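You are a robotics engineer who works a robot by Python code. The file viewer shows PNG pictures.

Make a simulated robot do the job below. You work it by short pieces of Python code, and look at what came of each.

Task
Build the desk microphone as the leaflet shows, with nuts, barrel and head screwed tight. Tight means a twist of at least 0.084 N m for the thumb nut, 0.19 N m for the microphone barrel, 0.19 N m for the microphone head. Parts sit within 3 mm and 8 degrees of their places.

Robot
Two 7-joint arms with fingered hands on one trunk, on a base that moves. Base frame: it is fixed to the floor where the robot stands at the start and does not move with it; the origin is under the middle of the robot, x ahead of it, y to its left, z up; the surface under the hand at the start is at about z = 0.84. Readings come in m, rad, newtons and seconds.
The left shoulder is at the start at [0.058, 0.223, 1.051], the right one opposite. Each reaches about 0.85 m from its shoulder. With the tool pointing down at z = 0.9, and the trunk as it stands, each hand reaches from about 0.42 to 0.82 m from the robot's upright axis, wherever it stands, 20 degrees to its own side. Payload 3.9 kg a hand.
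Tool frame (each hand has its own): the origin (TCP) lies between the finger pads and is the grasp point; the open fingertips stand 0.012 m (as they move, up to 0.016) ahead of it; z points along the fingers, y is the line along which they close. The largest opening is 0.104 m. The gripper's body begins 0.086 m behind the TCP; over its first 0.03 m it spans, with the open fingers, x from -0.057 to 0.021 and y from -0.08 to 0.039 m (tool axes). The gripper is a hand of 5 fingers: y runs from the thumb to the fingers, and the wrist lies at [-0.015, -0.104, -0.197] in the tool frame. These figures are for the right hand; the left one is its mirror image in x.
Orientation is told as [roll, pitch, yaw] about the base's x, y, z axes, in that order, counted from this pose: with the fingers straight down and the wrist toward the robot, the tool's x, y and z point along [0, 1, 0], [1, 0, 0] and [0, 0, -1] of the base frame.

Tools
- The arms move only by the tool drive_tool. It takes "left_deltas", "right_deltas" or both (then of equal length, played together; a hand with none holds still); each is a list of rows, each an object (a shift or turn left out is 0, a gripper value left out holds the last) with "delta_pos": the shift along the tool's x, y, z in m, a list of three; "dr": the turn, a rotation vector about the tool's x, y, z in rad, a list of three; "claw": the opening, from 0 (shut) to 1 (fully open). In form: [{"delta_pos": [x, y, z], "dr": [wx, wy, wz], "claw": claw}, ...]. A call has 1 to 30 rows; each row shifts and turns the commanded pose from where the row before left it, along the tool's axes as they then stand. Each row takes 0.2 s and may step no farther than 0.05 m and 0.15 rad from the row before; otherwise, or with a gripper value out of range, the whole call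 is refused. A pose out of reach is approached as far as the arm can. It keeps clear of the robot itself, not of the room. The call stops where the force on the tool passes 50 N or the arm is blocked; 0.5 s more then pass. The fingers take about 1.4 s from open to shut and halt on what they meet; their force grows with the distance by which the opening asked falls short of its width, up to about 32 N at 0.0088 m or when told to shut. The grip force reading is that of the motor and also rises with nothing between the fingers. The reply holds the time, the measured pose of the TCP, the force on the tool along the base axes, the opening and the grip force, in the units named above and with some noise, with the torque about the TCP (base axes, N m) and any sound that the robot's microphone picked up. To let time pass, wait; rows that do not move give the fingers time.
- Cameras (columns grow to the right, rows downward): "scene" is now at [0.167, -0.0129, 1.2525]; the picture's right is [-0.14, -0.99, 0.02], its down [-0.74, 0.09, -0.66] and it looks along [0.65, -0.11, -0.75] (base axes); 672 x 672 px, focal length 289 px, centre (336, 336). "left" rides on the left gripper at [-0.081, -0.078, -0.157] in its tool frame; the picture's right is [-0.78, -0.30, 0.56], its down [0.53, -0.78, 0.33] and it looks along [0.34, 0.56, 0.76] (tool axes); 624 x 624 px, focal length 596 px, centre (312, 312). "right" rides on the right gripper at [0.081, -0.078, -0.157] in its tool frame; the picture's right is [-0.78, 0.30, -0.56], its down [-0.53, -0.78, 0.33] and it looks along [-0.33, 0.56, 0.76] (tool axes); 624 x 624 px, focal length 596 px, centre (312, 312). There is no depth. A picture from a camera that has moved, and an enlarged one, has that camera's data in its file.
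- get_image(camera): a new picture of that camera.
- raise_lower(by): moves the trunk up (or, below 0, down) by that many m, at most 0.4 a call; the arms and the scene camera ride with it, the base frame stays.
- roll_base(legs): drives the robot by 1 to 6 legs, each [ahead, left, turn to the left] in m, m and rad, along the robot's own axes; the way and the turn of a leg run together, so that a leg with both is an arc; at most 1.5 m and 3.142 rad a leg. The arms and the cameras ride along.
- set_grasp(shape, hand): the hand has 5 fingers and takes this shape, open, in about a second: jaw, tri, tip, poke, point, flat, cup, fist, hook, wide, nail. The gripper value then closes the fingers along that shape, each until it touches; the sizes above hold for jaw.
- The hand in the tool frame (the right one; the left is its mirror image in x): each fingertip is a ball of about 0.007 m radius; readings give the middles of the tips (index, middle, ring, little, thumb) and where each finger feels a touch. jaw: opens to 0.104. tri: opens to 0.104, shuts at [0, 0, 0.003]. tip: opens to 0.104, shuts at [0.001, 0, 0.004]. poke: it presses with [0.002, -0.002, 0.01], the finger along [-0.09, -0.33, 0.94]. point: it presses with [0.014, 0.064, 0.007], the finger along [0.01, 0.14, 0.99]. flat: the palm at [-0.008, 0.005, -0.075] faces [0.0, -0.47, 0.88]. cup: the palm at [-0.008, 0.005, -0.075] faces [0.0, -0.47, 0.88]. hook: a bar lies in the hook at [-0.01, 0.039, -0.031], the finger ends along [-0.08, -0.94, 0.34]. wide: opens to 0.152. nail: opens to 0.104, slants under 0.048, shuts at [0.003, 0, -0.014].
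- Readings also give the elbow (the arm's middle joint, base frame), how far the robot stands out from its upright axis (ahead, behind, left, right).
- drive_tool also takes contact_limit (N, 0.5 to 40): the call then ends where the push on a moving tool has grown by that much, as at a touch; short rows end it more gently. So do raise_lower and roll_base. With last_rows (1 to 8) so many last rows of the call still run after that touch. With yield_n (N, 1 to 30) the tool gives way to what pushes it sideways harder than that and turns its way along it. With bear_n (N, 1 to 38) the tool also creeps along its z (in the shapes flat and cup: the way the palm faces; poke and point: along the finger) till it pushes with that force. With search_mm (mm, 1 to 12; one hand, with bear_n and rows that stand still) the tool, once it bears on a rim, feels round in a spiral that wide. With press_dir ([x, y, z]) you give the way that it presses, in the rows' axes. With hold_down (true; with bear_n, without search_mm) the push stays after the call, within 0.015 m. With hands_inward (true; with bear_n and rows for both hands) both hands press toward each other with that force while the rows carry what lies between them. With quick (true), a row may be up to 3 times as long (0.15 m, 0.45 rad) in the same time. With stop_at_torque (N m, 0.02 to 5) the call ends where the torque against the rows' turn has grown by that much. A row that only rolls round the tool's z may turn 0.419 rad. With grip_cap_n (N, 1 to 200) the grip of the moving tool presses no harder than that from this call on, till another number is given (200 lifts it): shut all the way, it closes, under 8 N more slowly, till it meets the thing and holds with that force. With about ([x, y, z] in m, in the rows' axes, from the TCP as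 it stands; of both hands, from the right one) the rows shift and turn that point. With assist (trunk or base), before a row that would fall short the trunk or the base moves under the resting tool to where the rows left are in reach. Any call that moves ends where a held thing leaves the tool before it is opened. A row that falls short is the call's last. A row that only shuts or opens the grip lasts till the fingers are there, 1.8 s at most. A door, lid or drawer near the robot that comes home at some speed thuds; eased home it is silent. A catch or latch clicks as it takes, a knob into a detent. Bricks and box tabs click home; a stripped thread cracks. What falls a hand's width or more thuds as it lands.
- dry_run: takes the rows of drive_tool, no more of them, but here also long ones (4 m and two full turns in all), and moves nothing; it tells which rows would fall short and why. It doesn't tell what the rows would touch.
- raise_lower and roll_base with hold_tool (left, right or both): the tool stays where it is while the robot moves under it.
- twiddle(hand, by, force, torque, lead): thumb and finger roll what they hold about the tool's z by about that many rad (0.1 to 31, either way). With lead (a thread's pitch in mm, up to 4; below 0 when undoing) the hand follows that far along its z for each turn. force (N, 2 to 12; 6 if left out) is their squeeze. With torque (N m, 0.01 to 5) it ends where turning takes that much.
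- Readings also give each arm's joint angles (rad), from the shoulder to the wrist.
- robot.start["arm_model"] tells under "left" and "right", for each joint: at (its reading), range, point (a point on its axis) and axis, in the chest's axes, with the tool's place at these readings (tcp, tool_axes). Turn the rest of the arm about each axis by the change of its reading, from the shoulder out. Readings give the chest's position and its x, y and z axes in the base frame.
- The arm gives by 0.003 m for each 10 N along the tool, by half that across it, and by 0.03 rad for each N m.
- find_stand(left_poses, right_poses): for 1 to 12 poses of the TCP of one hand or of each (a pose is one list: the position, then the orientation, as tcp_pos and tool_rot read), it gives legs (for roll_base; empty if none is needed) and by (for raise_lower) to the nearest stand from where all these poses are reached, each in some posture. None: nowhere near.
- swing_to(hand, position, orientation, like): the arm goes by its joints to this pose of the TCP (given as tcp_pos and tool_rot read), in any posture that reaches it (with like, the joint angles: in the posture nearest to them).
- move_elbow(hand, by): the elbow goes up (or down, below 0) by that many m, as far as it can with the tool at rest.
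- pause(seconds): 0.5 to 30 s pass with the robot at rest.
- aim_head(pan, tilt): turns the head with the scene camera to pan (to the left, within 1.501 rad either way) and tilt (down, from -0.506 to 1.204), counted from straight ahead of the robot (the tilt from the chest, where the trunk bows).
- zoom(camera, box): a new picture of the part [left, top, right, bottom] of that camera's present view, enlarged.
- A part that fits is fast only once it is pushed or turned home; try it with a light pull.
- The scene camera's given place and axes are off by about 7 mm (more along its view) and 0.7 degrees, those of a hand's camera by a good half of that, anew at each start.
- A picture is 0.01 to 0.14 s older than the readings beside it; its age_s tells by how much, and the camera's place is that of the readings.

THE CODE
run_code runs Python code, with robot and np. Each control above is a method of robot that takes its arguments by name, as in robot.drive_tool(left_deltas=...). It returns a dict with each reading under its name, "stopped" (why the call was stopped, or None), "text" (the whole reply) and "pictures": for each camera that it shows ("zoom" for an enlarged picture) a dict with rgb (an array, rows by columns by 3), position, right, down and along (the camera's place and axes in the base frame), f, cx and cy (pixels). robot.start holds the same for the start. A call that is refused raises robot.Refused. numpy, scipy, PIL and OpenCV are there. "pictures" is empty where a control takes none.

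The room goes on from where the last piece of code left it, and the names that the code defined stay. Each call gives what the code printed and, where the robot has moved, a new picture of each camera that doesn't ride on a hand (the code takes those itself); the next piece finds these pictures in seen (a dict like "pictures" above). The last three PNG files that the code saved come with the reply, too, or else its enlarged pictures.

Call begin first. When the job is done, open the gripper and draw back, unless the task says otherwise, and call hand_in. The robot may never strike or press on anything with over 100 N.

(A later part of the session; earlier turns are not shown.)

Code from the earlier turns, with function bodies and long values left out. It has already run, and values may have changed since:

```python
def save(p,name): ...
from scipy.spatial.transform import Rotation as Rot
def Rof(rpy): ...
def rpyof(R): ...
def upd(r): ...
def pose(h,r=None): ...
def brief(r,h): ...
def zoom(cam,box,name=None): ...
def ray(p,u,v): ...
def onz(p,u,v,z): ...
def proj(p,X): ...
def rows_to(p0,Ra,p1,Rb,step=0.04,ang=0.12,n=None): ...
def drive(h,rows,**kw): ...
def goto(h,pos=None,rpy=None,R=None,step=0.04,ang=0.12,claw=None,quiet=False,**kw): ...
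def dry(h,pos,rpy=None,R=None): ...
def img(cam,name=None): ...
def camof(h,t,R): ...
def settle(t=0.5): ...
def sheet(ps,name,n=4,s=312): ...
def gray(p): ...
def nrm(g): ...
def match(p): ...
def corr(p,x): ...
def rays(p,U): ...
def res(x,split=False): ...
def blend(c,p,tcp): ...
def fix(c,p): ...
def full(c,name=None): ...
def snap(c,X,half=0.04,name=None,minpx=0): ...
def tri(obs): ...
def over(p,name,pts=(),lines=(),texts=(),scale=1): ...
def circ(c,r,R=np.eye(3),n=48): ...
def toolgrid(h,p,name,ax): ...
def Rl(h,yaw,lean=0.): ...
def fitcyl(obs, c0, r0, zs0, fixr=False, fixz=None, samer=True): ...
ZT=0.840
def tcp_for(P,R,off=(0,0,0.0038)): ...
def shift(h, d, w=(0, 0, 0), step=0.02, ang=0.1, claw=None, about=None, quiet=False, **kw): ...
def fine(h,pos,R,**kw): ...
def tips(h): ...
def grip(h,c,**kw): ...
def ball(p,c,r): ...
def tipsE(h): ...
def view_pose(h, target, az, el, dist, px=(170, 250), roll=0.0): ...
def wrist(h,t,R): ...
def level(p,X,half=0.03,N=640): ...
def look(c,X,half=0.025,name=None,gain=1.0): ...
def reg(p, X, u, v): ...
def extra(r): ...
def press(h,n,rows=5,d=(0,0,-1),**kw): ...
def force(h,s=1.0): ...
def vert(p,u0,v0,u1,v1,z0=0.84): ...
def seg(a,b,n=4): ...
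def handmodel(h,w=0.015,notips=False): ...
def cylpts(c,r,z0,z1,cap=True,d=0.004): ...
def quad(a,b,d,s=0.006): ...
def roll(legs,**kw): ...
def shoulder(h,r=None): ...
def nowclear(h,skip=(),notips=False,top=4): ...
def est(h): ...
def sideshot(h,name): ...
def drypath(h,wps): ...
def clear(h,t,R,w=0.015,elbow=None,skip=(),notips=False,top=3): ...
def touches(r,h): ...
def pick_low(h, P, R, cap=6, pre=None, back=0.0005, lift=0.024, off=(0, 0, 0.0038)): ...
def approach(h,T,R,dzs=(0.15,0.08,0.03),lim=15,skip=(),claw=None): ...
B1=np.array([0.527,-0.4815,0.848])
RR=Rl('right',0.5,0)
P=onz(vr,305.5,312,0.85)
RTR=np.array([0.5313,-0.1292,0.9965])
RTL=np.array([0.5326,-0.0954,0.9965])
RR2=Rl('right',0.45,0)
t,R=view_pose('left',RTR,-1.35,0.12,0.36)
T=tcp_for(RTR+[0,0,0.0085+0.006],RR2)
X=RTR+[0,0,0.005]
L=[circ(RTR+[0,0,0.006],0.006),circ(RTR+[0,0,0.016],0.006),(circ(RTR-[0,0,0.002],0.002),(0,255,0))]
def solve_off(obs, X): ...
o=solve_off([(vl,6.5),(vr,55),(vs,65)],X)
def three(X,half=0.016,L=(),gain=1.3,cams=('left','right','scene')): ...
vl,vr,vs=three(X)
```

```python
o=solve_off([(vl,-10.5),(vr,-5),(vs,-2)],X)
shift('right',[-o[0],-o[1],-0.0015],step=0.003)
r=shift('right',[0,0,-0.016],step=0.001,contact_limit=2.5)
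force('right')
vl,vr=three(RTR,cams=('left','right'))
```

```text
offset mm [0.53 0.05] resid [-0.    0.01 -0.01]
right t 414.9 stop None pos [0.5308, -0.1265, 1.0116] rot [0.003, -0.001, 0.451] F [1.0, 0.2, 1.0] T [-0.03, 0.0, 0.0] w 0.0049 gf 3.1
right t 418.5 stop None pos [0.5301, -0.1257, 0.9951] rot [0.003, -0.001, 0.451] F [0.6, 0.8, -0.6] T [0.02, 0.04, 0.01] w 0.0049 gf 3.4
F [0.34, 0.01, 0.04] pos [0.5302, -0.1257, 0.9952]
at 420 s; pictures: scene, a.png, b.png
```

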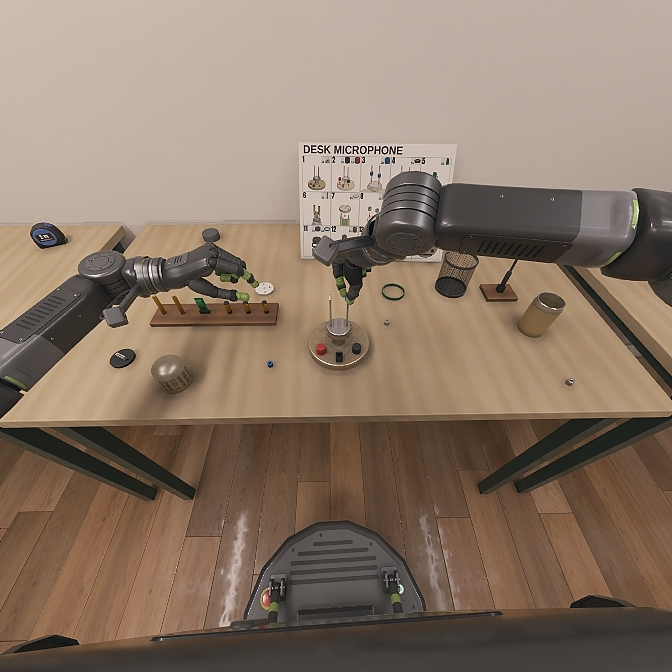

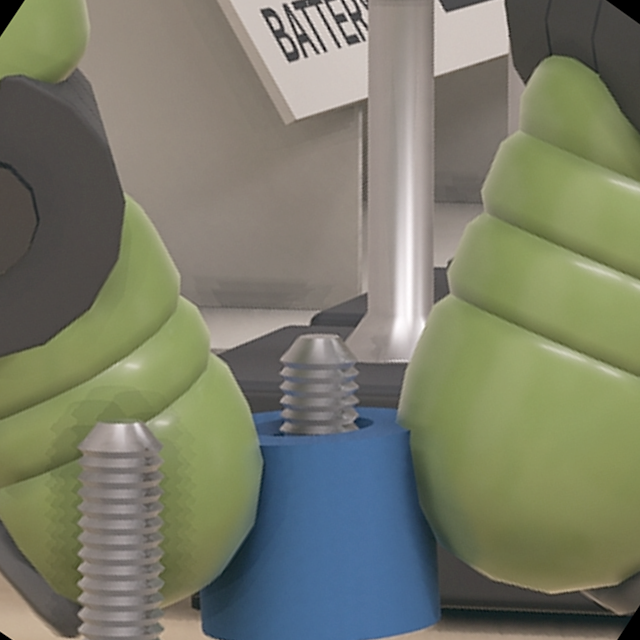

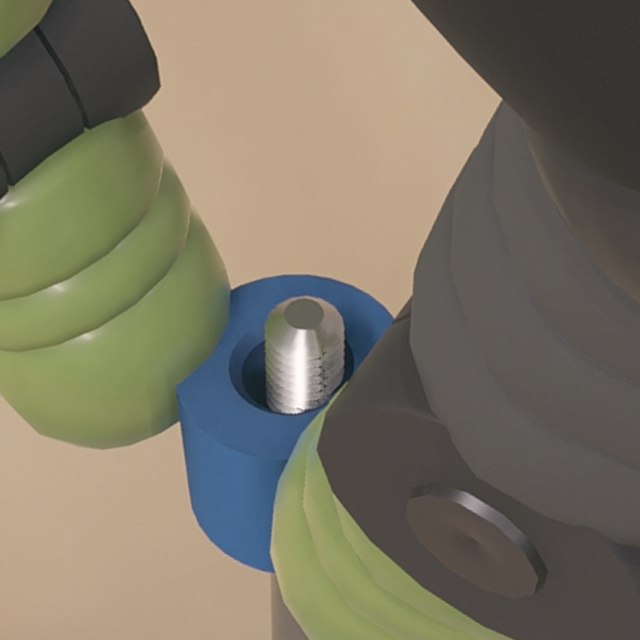

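```python
def slide_down(h,off,lean=0.35,d1=0.006,d2=0.055,rod='rodR'):
    shift(h,[0,0,-d1],step=0.002,contact_limit=3,quiet=True)
    t,R=pose(h);s=1 if h=='right' else -1
    r=shift(h,[0,0,0],w=R[:,1]*s*lean,about=t+R@np.array(off),ang=0.04,contact_limit=4)
    force(h)
    t,R=pose(h)
    for dz in [0.02,0.04,d2]: print(dz,clear(h,t-[0,0,dz],R,0.008,notips=True))
slide_down('right',(-0.0027,0,0.0035))
vl,vr=three(RTR-[0,0,0.008],0.025,cams=('left','right'))
```

```text
right t 423.2 stop None pos [0.5307, -0.1284, 0.99] rot [0.351, -0.002, 0.45] F [0.7, 1.0, -1.0] T [-0.01, -0.02, 0.01] w 0.0049 gf 3.1
F [0.02, -0.45, 0.08] pos [0.5308, -0.1284, 0.9901]
0.02 [(8, 'rodR'), (21, 'rodL'), (61, 'stand')]
0.04 [(8, 'rodR'), (21, 'rodL'), (41, 'stand')]
0.055 [(8, 'rodR'), (21, 'rodL'), (26, 'stand')]
at 425 s; pictures: scene, a.png, b.png
```

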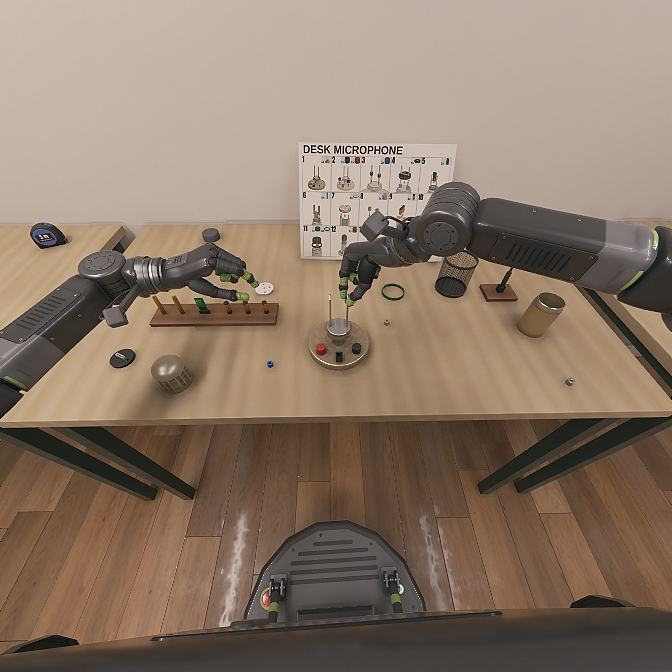

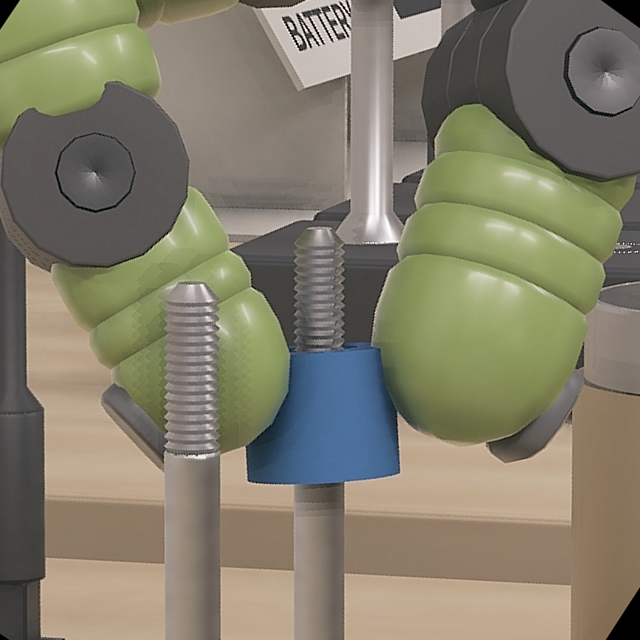

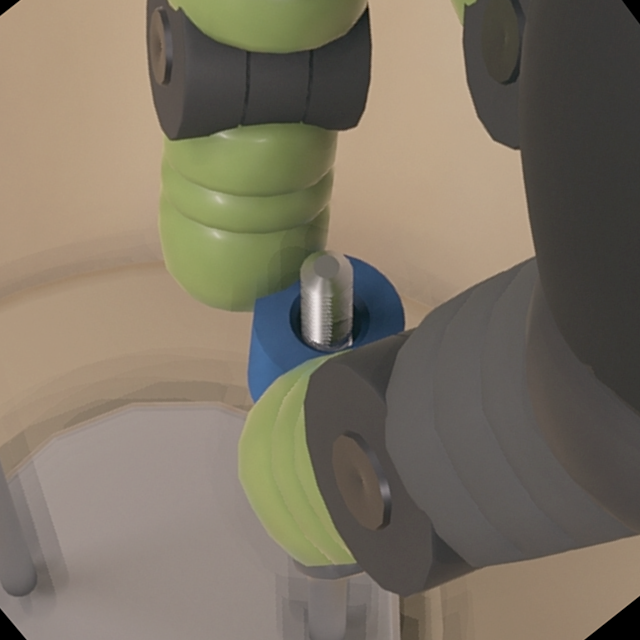

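```python
r=shift('right',[0,0,-0.063],step=0.003,contact_limit=3)
force('right')
if not r['stopped']:
    grip('right',0.2)
    t,R=pose('right');d=-R[:,0].copy();d[2]=0;d/=np.linalg.norm(d)
    shift('right',d*0.04+[0,0,0.01],step=0.008,contact_limit=3)
vl,vs=three([0.532,-0.1124,0.915],0.035,cams=('left','scene'))
```

```text
right t 429.3 stop None pos [0.5316, -0.1282, 0.9273] rot [0.351, -0.002, 0.45] F [0.4, -0.7, -0.3] T [-0.01, 0.0, 0.01] w 0.0049 gf 2.5
F [0.04, -0.14, 0.32] pos [0.5316, -0.1281, 0.9274]
right t 431.8 stop None pos [0.5315, -0.1286, 0.9274] rot [0.351, -0.002, 0.45] F [0.8, -0.3, 0.8] T [0.02, -0.02, 0.01] w 0.0207 gf 0.0
['right_fingertips: [[0.0001, 0.0181, 0.0036], [-0.0093, -0.0028, -0.0489], [-0.0249, -0.0065, -0.0562], [-0.0369, -0.0085, -0.0628], [-0.0009, -0.0192, 0.003]]']
right t 434.1 stop None pos [0.5481, -0.1613, 0.9374] rot [0.351, -0.002, 0.45] F [-0.7, 0.8, 0.3] T [0.02, 0.0, -0.03] w 0.0207 gf 0.0
at 435 s; pictures: scene, a.png, b.png
```

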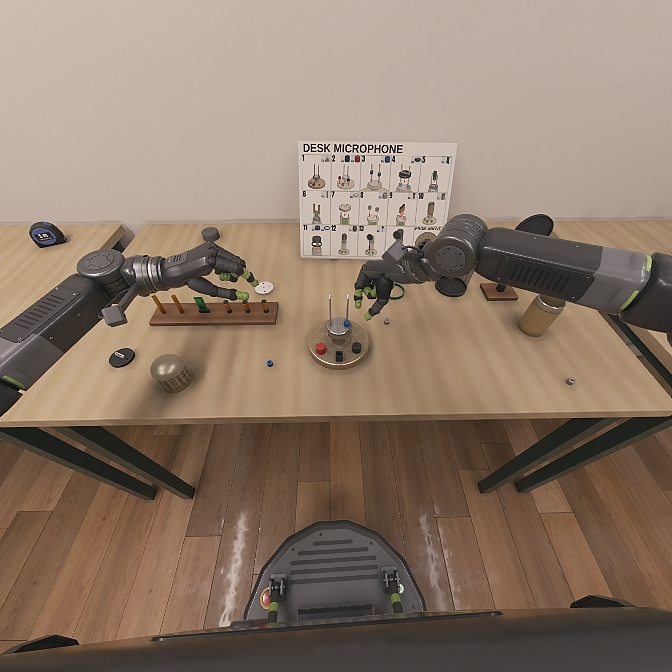

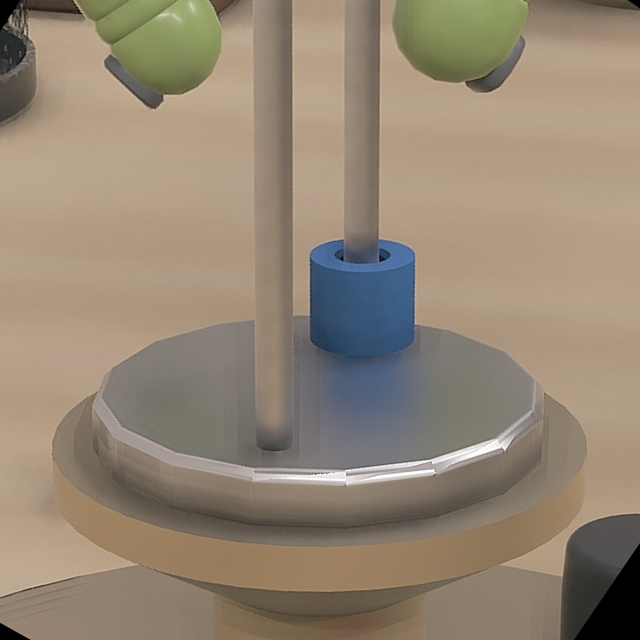

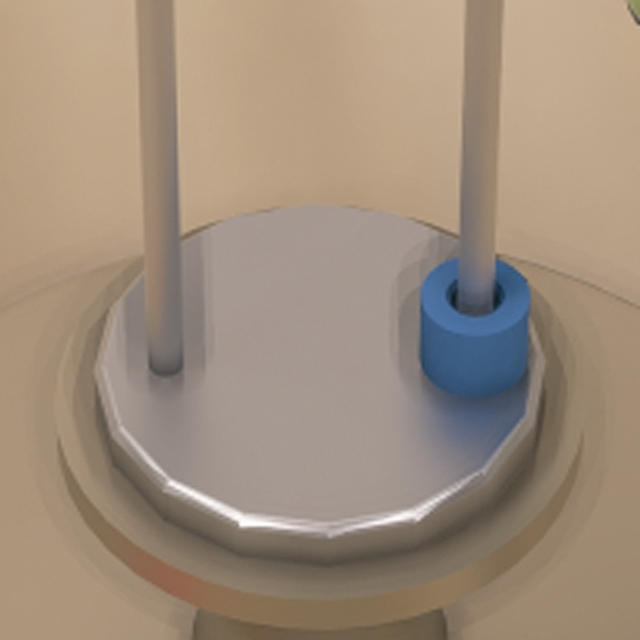

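```python
shift('right',[0.0,-0.06,0.07],step=0.03)
t,R=view_pose('right',RTL,1.3,0.12,0.38);print(t,clear('right',t,R),dry('right',t,R=R)[:100])
VR=(t,R)
goto('right',t+[0,0,0.02],R=R,step=0.03);nowclear('right')
goto('right',t,R=R,step=0.03);nowclear('right')
SS=np.array([0.489,0.0385,0.848]);RL=Rl('left',-0.45,0);T=tcp_for(SS,RL)
goto('left',[0.50,0.07,1.02],R=RL,claw=0.24)
if approach('left',T,RL,(0.09,0.03)):
    settle()
    vl=look('left',SS,0.02,gain=1.2);over(vl,'a.png',lines=[circ([*SS[:2],0.84],0.006),circ([*SS[:2],0.85],0.006)])
```

```text
right t 435.9 stop None pos [0.5494, -0.2241, 1.0087] rot [0.351, -0.002, 0.45] F [-0.6, 0.1, 0.2] T [-0.01, 0.01, 0.0] w 0.0207 gf 0.0
[ 0.5418 -0.3053  0.9998] [(69, 'barrel'), (105, 'pop'), (145, 'cup')] every row is in reach
right fingertips at the last pose, as now bent (base frame): [[0.543, -0.29, 1
right t 438.3 stop None pos [0.5405, -0.3052, 1.0195] rot [0.013, -0.872, 1.377] F [0.5, 0.4, -1.1] T [0.01, 0.01, -0.01] w 0.0207 gf 0.1
right clear [(88, 'barrel'), (108, 'pop'), (155, 'rodR'), (159, 'cup')] upper arm (266, 'barrel') elbow [ 0.2125 -0.5562  1.0407]
right t 439.6 stop None pos [0.5416, -0.3055, 0.9993] rot [0.027, -0.86, 1.365] F [-0.3, -0.1, 0.4] T [0.04, 0.04, 0.0] w 0.0207 gf 0.1
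right clear [(71, 'barrel'), (106, 'pop'), (145, 'cup'), (152, 'rodR')] upper arm (260, 'barrel') elbow [ 0.2143 -0.5504  1.0258]
left t 442.3 stop None pos [0.5012, 0.0712, 1.0212] rot [0.0, -0.007, -0.449] F [-1.2, 0.9, -0.1] T [-0.02, 0.0, -0.04] w 0.0229 gf 0.1
left clear [(101, 'stand'), (104, 'rodL'), (132, 'rack')] upper arm (237, 'head') elbow [0.2807 0.3736 1.1579]
left clear [(72, 'stand'), (102, 'rack'), (103, 'rodL')] upper arm (220, 'head') elbow [0.2802 0.3757 1.1341]
left t 445.1 stop None pos [0.4885, 0.039, 0.8822] rot [0.001, 0.001, -0.451] F [0.3, 0.2, 0.3] T [0.03, 0.0, -0.01] w 0.0233 gf 0.1
at 446 s; pictures: scene, a.png
```

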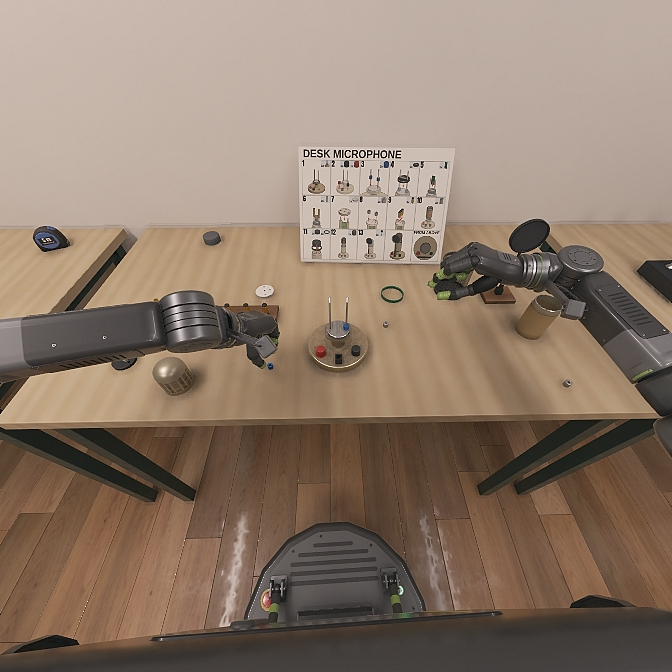

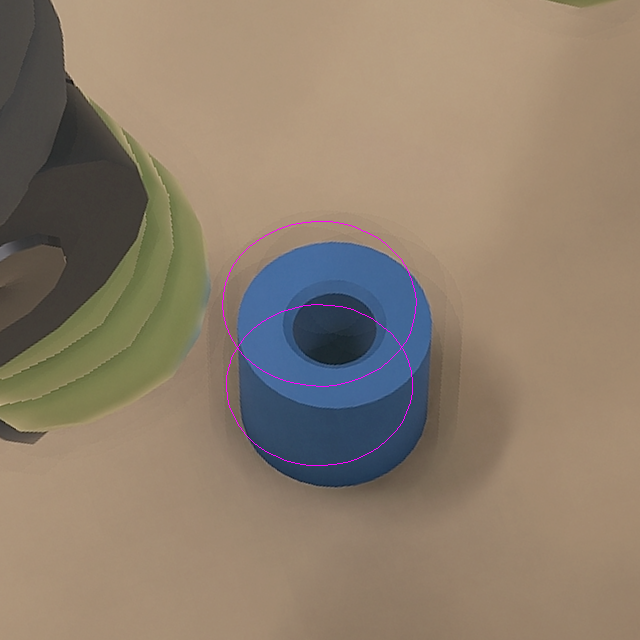

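```python
def down_low(h,P,R,pre=None,back=0.0007,off=(0,0,0.0038),zs=None):
    zs=ZT if zs is None else zs
    t,Ra=est(h);T=tcp_for([P[0],P[1],zs+0.008],R,off);D=T-t
    shift(h,D+[0,0,0.005],Rot.from_matrix(R@Ra.T).as_rotvec(),step=0.008,claw=pre,quiet=True)
    r=shift(h,[0,0,-0.012],step=0.0012,contact_limit=2.5);touches(r,h)
    if back: shift(h,[0,0,back],quiet=True)
    force(h,0.5)
def intool(h,p,u,v,ztool):
    t,R=est(h);o,d=ray(p,u,v);o=R.T@(o-t);d=R.T@d
    return o+d*(ztool-o[2])/d[2]
def toolshift(h,d,**kw):
    t,R=pose(h);return shift(h,R@np.array(d,float),**kw)
P=onz(vl,335,325,0.85)
down_low('left',P,RL)
t,R=est('left');vl=look('left',t+R@[0,0,0.002],0.02,gain=1.2);over(vl,'a.png',lines=[circ(t+R@[0,0,0.002],0.006,R),circ(t+R@[0,0,0.012],0.006,R)]+[ball(vl,c,0.007) for c in tipsE('left')])
```

```text
left t 448.7 stop stopped in row 6 (left hand): the force on the tool changed by as much as was asked; the commanded pose now lies on the row's line, as far along as the tool got pos [0.4874, 0.0376, 0.8519] rot [-0.001, 0.001, -0.451] F [0.5, -0.4, 0.7] T [0.02, -0.03, -0.03] w 0.0272 gf 0.1
[]
F [0.14, 0.24, 0.22] pos [0.4874, 0.0374, 0.8519]
at 450 s; pictures: scene, a.png
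```

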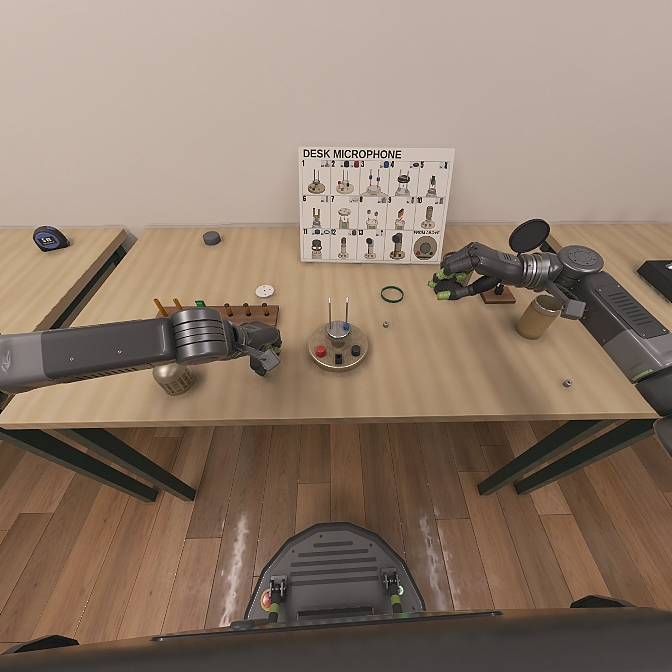

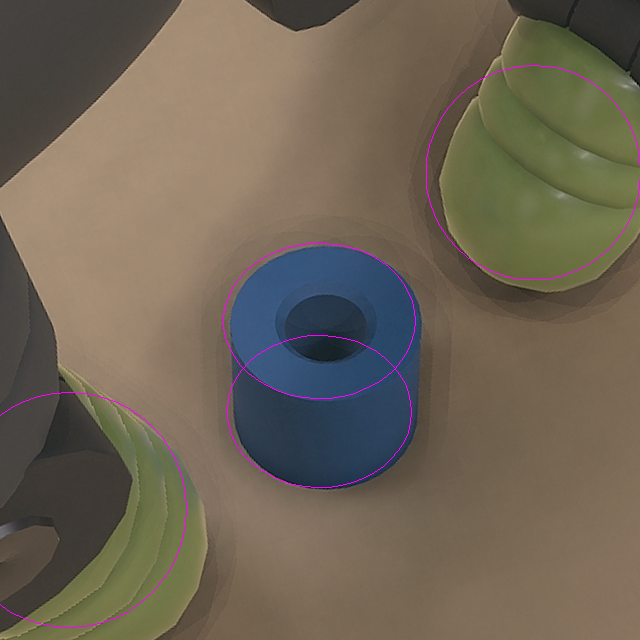

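```python
print(intool('left',vl,326,322,0.002))
grip('left',0.0,grip_cap_n=6);force('left',0.6)
r=shift('left',[0,0,0.024],step=0.008);touches(r,'left')
goto('left',[0.50,0.0,1.04],R=RL,step=0.03)
T=tcp_for(RTL+[0,0,0.0085+0.005],RL)
goto('left',T+[0,0,0.012],R=RL,step=0.02)
r=fine('left',T,RL,step=0.005);touches(r,'left')
X=RTL+[0,0,0.005]
vl,vr,vs=three(X)
```

```text
[-0.0004  0.0002  0.002 ]
left t 451.3 stop None pos [0.4873, 0.0374, 0.8518] rot [0.001, 0.001, -0.451] F [0.4, -0.3, -0.4] T [0.03, -0.02, -0.04] w 0.0077 gf 3.3
['left_fingertips: [[-0.0009, 0.0079, 0.004], [0.0094, -0.0028, -0.0526], [0.0249, -0.0064, -0.0618], [0.0354, -0.0082, -0.0665], [0.0007, -0.0117, 0.0033]]', 'left_touch: [[0.0006, 0.0041, 0.0039], -, -, -, [0.0003, -0.0064, 0.0033]]']
F [0.1, 0.09, 0.11] pos [0.4874, 0.0374, 0.8519]
left t 452.8 stop None pos [0.4867, 0.0378, 0.8773] rot [-0.001, 0.001, -0.451] F [0.0, 0.1, -0.3] T [-0.03, 0.01, 0.02] w 0.0076 gf 2.8
['left_touch: [[0.0024, 0.0039, 0.0038], -, -, -, [0.0011, -0.006, 0.0032]]']
left t 454.4 stop None pos [0.5024, -0.0013, 1.0403] rot [0.001, 0.002, -0.451] F [-0.3, -0.2, -0.6] T [-0.02, -0.03, 0.01] w 0.0076 gf 3.1
left t 455.9 stop None pos [0.5314, -0.0956, 1.0244] rot [0.001, 0.002, -0.451] F [0.2, 0.0, -0.1] T [0.02, -0.02, -0.01] w 0.0076 gf 3.0
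left t 457.3 stop None pos [0.5339, -0.0941, 1.0151] rot [0.003, -0.003, -0.45] F [-0.1, -0.2, 0.1] T [-0.01, 0.01, 0.02] w 0.0076 gf 2.4
['left_touch: [[0.0024, 0.004, 0.0038], -, -, -, [0.0015, -0.006, 0.0031]]']
at 458 s; pictures: scene, a.png, b.png, c.png
```

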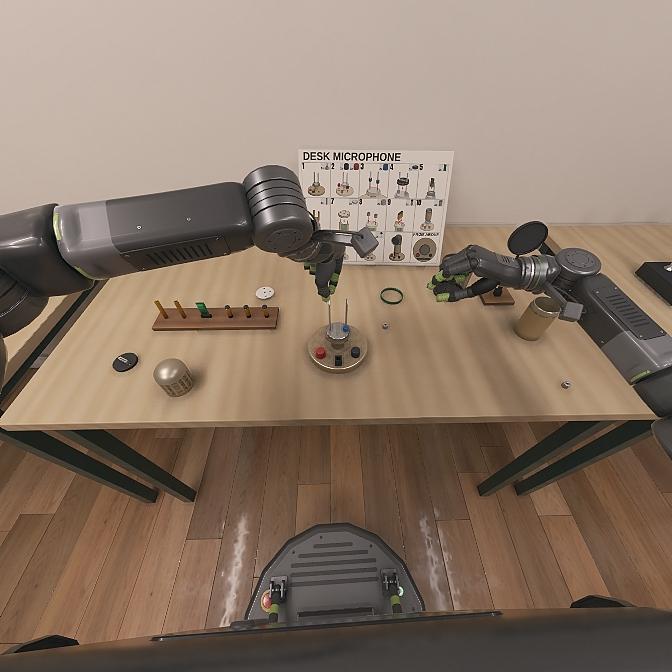

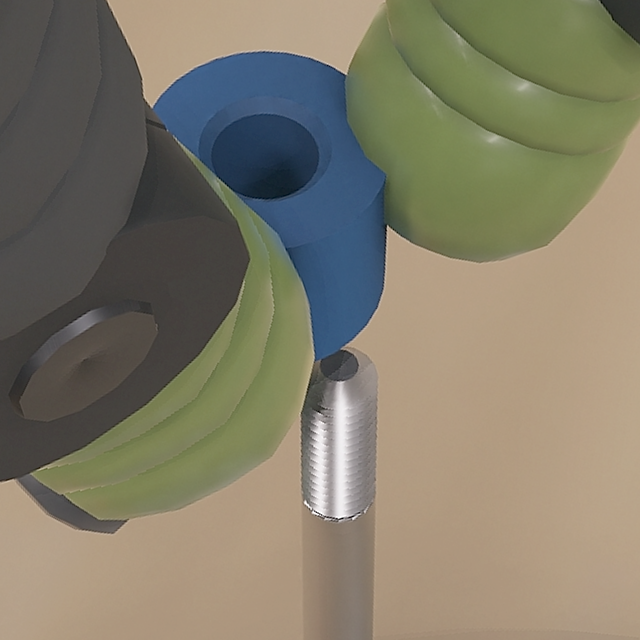

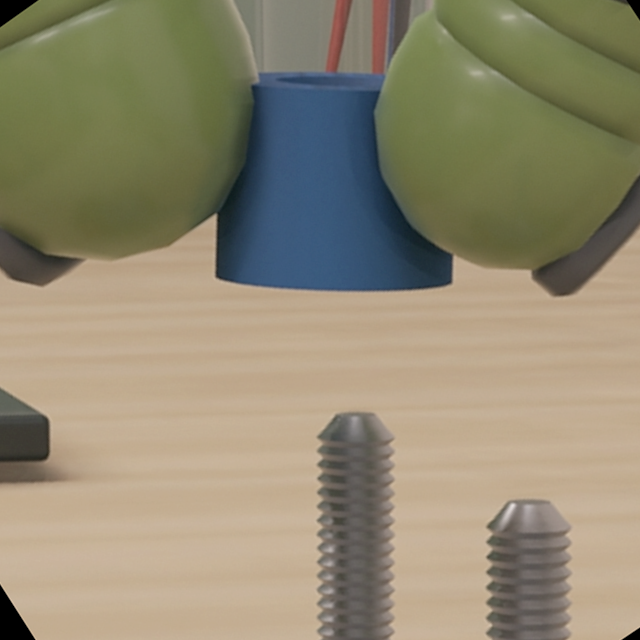

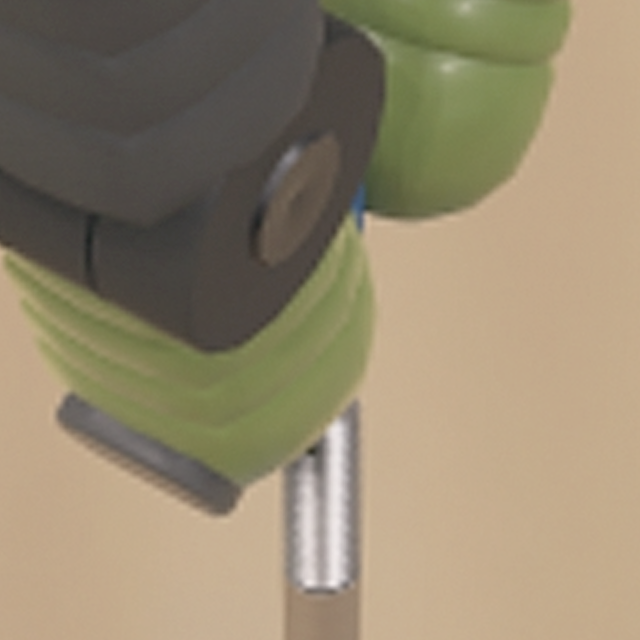

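```python
o=solve_off([(vl,-77),(vr,-21.5),(vs,-78)],X)
shift('left',[-o[0],-o[1],-0.004],step=0.003)
vl,vr,vs=three(X)
```

```text
offset mm [-0.04  3.99] resid [ 0.1  -0.04 -0.09]
left t 458.7 stop None pos [0.5328, -0.0988, 1.0109] rot [0.003, -0.003, -0.45] F [0.1, -0.2, 0.2] T [-0.01, 0.03, -0.02] w 0.007 gf 2.8
at 459 s; pictures: scene, a.png, b.png, c.png
```

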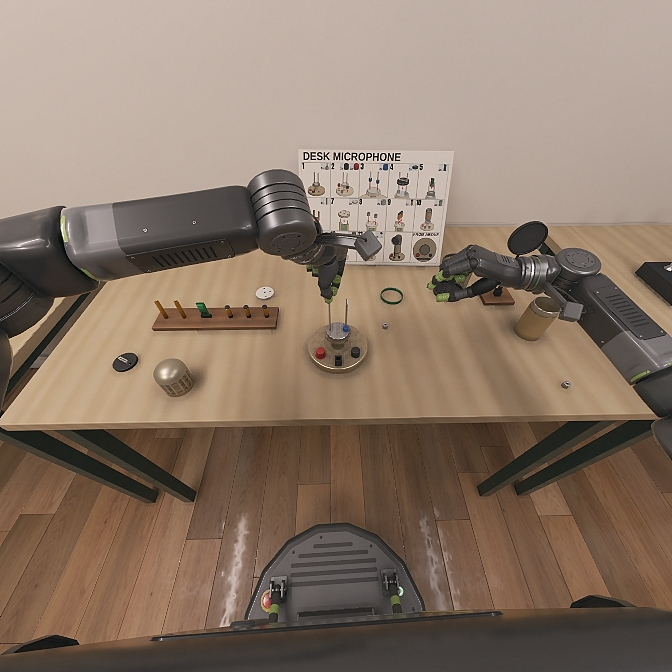

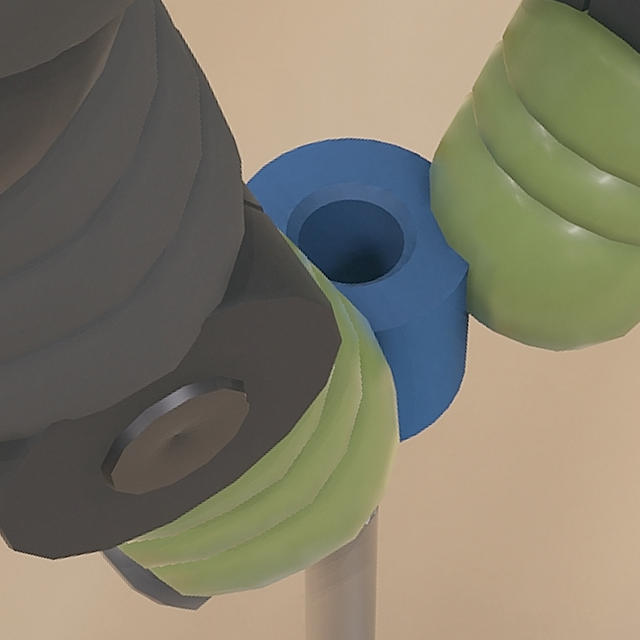

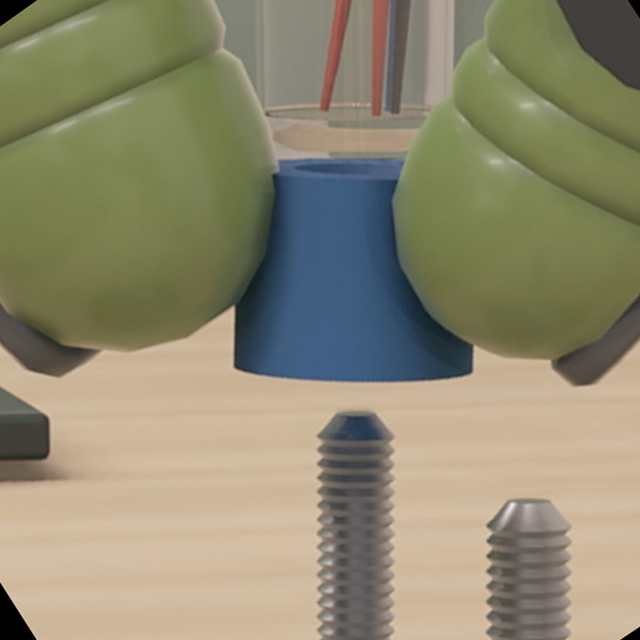

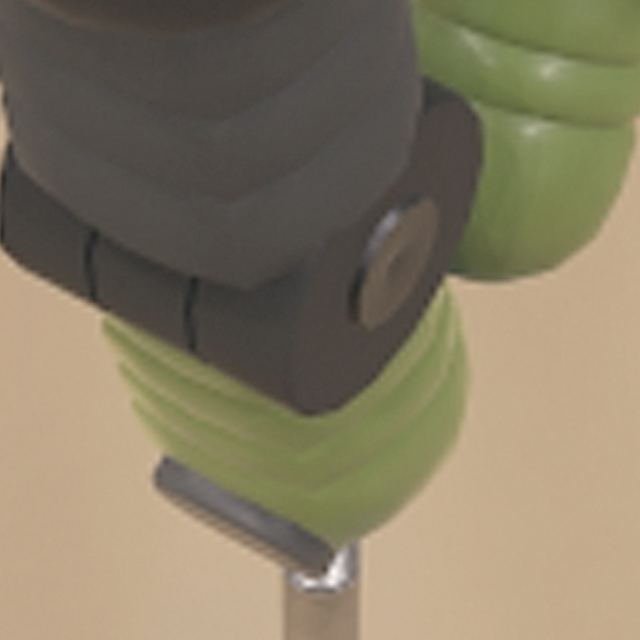

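```python
r=shift('left',[0,0.0001,-0.017],step=0.001,contact_limit=2.5)
force('left')
if not r['stopped']:
    slide_down('left',(0.002,-0.001,0.0035))
vl,vr=three(RTL-[0,0,0.008],0.025,cams=('left','right'))
```

```text
left t 463.1 stop None pos [0.5338, -0.0993, 0.9943] rot [0.003, -0.003, -0.452] F [-0.5, 0.4, -0.4] T [-0.03, 0.01, 0.02] w 0.007 gf 3.2
F [0.07, -0.15, -0.16] pos [0.5339, -0.0992, 0.994]
left t 467.5 stop None pos [0.5331, -0.097, 0.9902] rot [-0.349, -0.003, -0.448] F [-0.2, 0.6, -0.3] T [-0.01, -0.03, -0.01] w 0.0059 gf 2.9
F [0.34, 0.52, -0.12] pos [0.5331, -0.0971, 0.9904]
0.02 [(8, 'rodL'), (22, 'rodR'), (61, 'stand')]
0.04 [(8, 'rodL'), (22, 'rodR'), (41, 'stand')]
0.055 [(8, 'rodL'), (22, 'rodR'), (26, 'stand')]
at 469 s; pictures: scene, a.png, b.png
```

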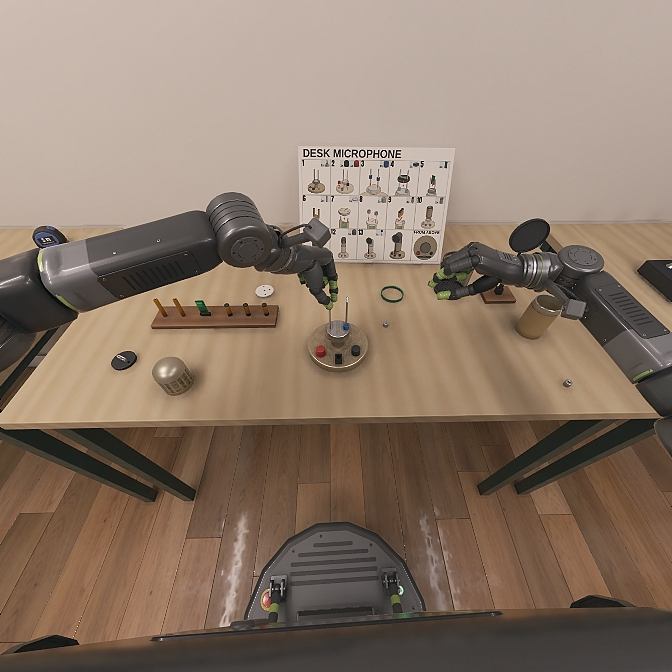

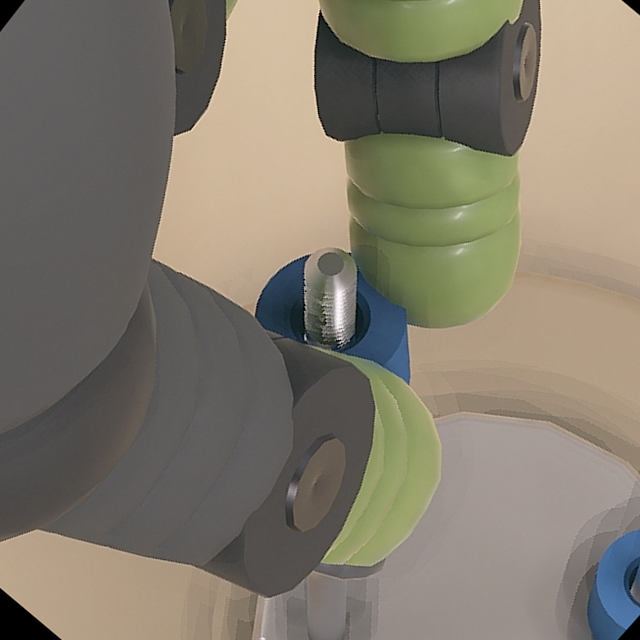

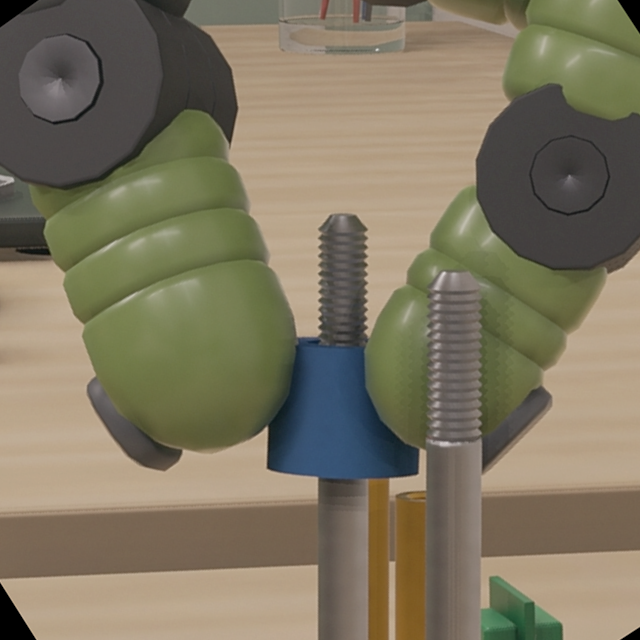

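```python
r=shift('left',[0,0,-0.064],step=0.003,contact_limit=3)
force('left')
if not r['stopped']:
    grip('left',0.2)
    t,R=pose('left');d=R[:,0].copy();d[2]=0;d/=np.linalg.norm(d)
    shift('left',d*0.04+[0,0,0.01],step=0.008,contact_limit=3)
    shift('left',[0,0.04,0.09],step=0.03)
    settle();vr=look('right',[0.532,-0.1124,0.915],0.035,'b.png',gain=1.2)
    DK=np.array([0.52,0.352,0.846]);RL=Rl('left',-0.3,0)
    goto('left',[0.52,0.33,1.03],R=RL,claw=0.7)
    approach('left',tcp_for(DK,RL),RL,(0.1,0.06))
    settle();vl=look('left',DK,0.04,'a.png',gain=1.6);vs=look('scene',DK,0.04,'c.png',gain=1.6)
```

```text
left t 473.9 stop None pos [0.5336, -0.0984, 0.925] rot [-0.349, -0.003, -0.448] F [0.5, -0.4, 1.1] T [-0.01, 0.04, 0.0] w 0.0084 gf 3.3
F [-0.1, -0.55, 0.45] pos [0.5337, -0.0984, 0.925]
left t 476.4 stop None pos [0.5338, -0.0982, 0.925] rot [-0.349, -0.003, -0.448] F [0.1, -0.2, 0.9] T [-0.02, -0.03, 0.03] w 0.0209 gf 0.0
['left_fingertips: [[0.0, 0.0161, 0.0038], [0.0085, -0.0038, -0.0469], [0.0235, -0.007, -0.0554], [0.0358, -0.0079, -0.0618], [0.0008, -0.0179, 0.0023]]']
left t 478.4 stop None pos [0.5522, -0.0612, 0.934] rot [-0.349, -0.003, -0.448] F [-0.5, -0.2, 0.5] T [0.0, -0.02, -0.01] w 0.0212 gf 0.0
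left t 479.7 stop None pos [0.5508, -0.02, 1.0255] rot [-0.348, -0.007, -0.45] F [0.6, -0.1, 0.3] T [-0.01, 0.05, 0.0] w 0.0212 gf 0.1
left t 483.2 stop None pos [0.5211, 0.3282, 1.0301] rot [-0.005, 0.002, -0.299] F [0.3, -0.4, 0.1] T [0.02, 0.02, -0.02] w 0.0732 gf 0.1
left clear [(87, 'rack'), (101, 'head'), (387, 'stand')] upper arm (349, 'head') elbow [0.1251 0.4632 1.151 ]
left clear [(73, 'rack'), (99, 'head'), (380, 'stand')] upper arm (343, 'head') elbow [0.133  0.4626 1.1454]
left t 485.0 stop None pos [0.5211, 0.3517, 0.9118] rot [0.002, 0.004, -0.308] F [0.4, 0.3, -1.1] T [-0.02, 0.01, 0.01] w 0.0731 gf 0.0
at 486 s; pictures: scene, b.png, a.png, c.png
```

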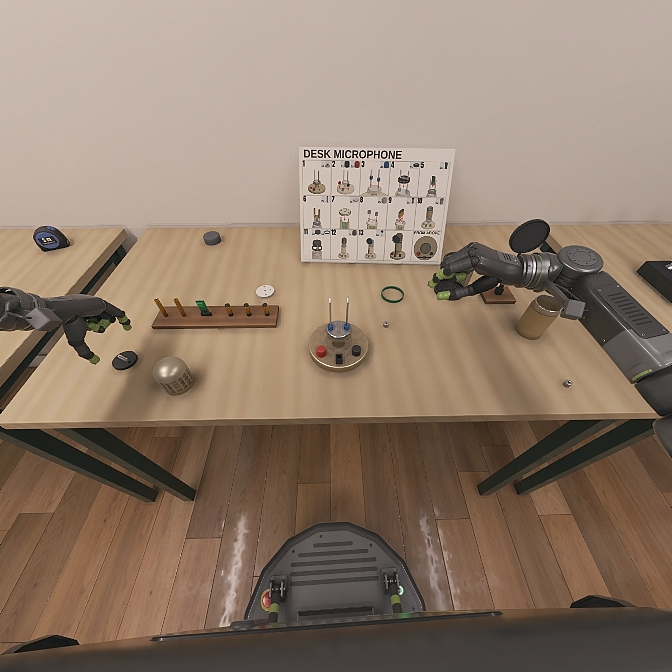

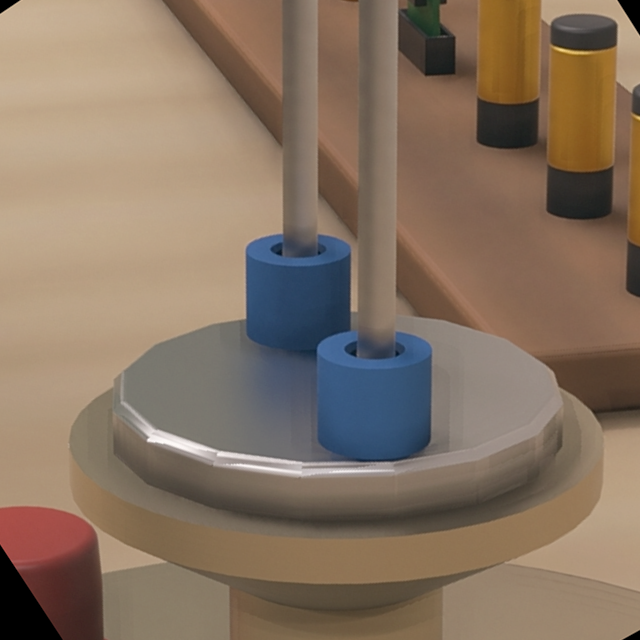

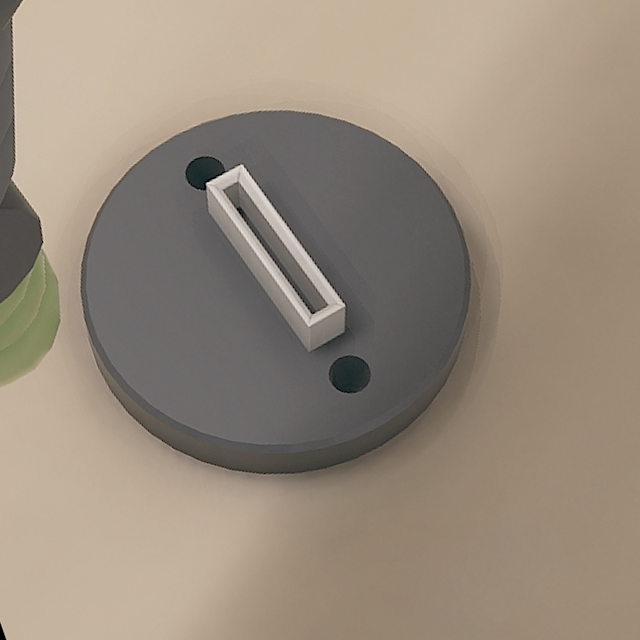

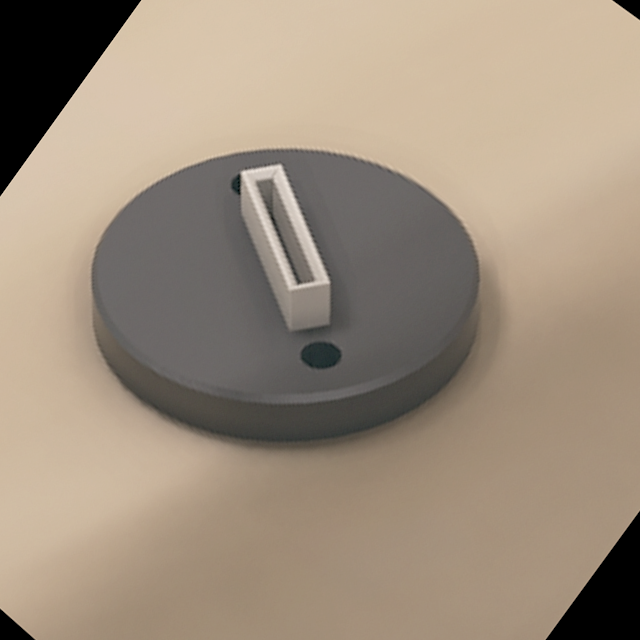

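```python
c,r_,zs=fitcyl([(vl,0,[(280,473),(170,446),(400,432)]),(vl,1,[(276,111),(81,280),(470,275),(140,160),(410,160)]),
                (vs,0,[(290,439),(160,412),(420,402)]),(vs,1,[(286,149),(93,280),(480,275)])],DK,0.024,[0.84,0.846],fixz=[0])
zt=zs[1]+0.0003
h1=onz(vl,205,173,zt);h2=onz(vl,349.5,374.5,zt);print(h1,h2,np.linalg.norm(h1-h2),(h1+h2)/2)
print('hole dia',np.linalg.norm(onz(vl,329,374.5,zt)-onz(vl,370.5,374.5,zt)))
a=np.arctan2(*(h1-h2)[[1,0]]);print('angle',a)
for ul,us in [((207,183),(241,171)),((242,164),(282,164)),((345,305),(329,281)),((309,326),(290,289))]: print(tri([(vl,*ul),(vs,*us)]))
print([onz(vl,*u,zt) for u in [(309,351),(346,331)]])
```

```text
c [0.5224 0.3604] r [0.0242 0.0242] z [0.84   0.8471] rms mm 0.46
[0.5305 0.3752 0.8474] [0.5147 0.3448 0.8474] 0.034266179864454065 [0.5226 0.36   0.8474]
hole dia 0.005084050164409864
angle 1.091411013003783
(array([0.5247, 0.3712, 0.8559]), array([0.4, 0.4]))
(array([0.5294, 0.3689, 0.8558]), array([0.28, 0.28]))
(array([0.5183, 0.3479, 0.8563]), array([0.4, 0.4]))
(array([0.5138, 0.3503, 0.856 ]), array([0.35, 0.35]))
[array([0.515 , 0.3507, 0.8474]), array([0.5197, 0.3481, 0.8474])]
at 486 s; pictures: none, as the robot has not moved
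```

```python
DK=np.array([0.5225,0.360,0.847]);beta=0.7
RL=Rl('left',a-np.pi+beta,0);T=tcp_for(DK,RL)
print(rpyof(RL),clear('left',T,RL,0.06),dry('left',T,R=RL)[:150])
goto('left',T+[0,0,0.05],R=RL,claw=0.58);nowclear('left')
goto('left',T+[0,0,0.03],R=RL)
settle();vl=look('left',DK,0.04,gain=1.6);over(vl,'a.png',lines=[circ([*DK[:2],0.847],0.024),circ(h1,0.0025),circ(h2,0.0025)])
```

```text
[ 0.      0.     -1.3502] [(58, 'rack'), (71, 'head'), (355, 'stand')] every row is in reach
left fingertips at the last pose, as now bent (base frame): [[0.533, 0.319, 0.845], [0.53, 0.366, 0.896], [0.546, 0.373, 0.904],
left t 488.4 stop None pos [0.5237, 0.3613, 0.8982] rot [0.0, -0.005, -1.345] F [1.0, -0.1, 0.3] T [0.0, 0.02, 0.01] w 0.0602 gf 0.0
left clear [(74, 'head'), (75, 'rack'), (360, 'stand'), (403, 'rodL')] upper arm (276, 'head') elbow [0.2146 0.4252 1.1247]
left t 489.2 stop None pos [0.5224, 0.3585, 0.8801] rot [-0.001, 0.001, -1.345] F [0.0, 0.3, -0.4] T [0.01, 0.02, 0.03] w 0.0602 gf 0.0
at 490 s; pictures: scene, a.png
```

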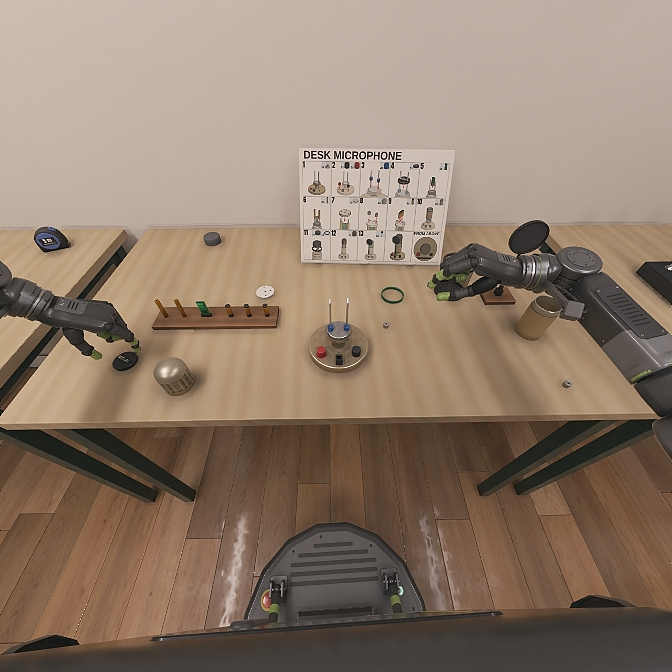

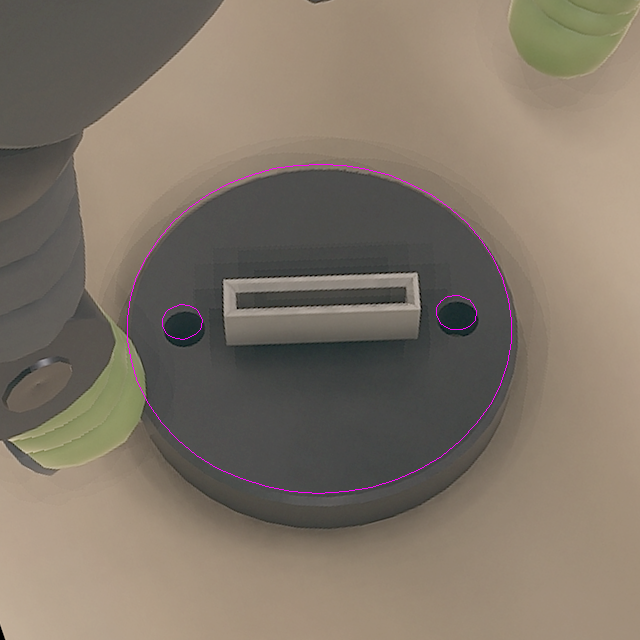

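```python
P=(onz(vl,184,329,0.847)+onz(vl,458,318,0.847))/2;print(P)
down_low('left',P,RL,back=0.0003)
t,R=est('left');vl=look('left',t+R@[0,0,0.005],0.04,gain=1.6);over(vl,'a.png',lines=[circ(t+R@[0,0,0.005],0.024,R)]+[ball(vl,c,0.007) for c in tipsE('left')])
```

```text
[0.522  0.3601 0.847 ]
left t 492.7 stop stopped in row 7 (left hand): the force on the tool changed by as much as was asked; the commanded pose now lies on the row's line, as far along as the tool got pos [0.5223, 0.3619, 0.852] rot [0.001, 0.002, -1.355] F [0.1, -0.3, 1.7] T [-0.07, 0.04, -0.01] w 0.0608 gf 0.1
['left_touch: [[-0.0031, 0.0409, 0.012], -, -, -, -]']
F [-0.01, 0.18, 0.52] pos [0.5224, 0.362, 0.8517]
at 493 s; pictures: scene, a.png
```

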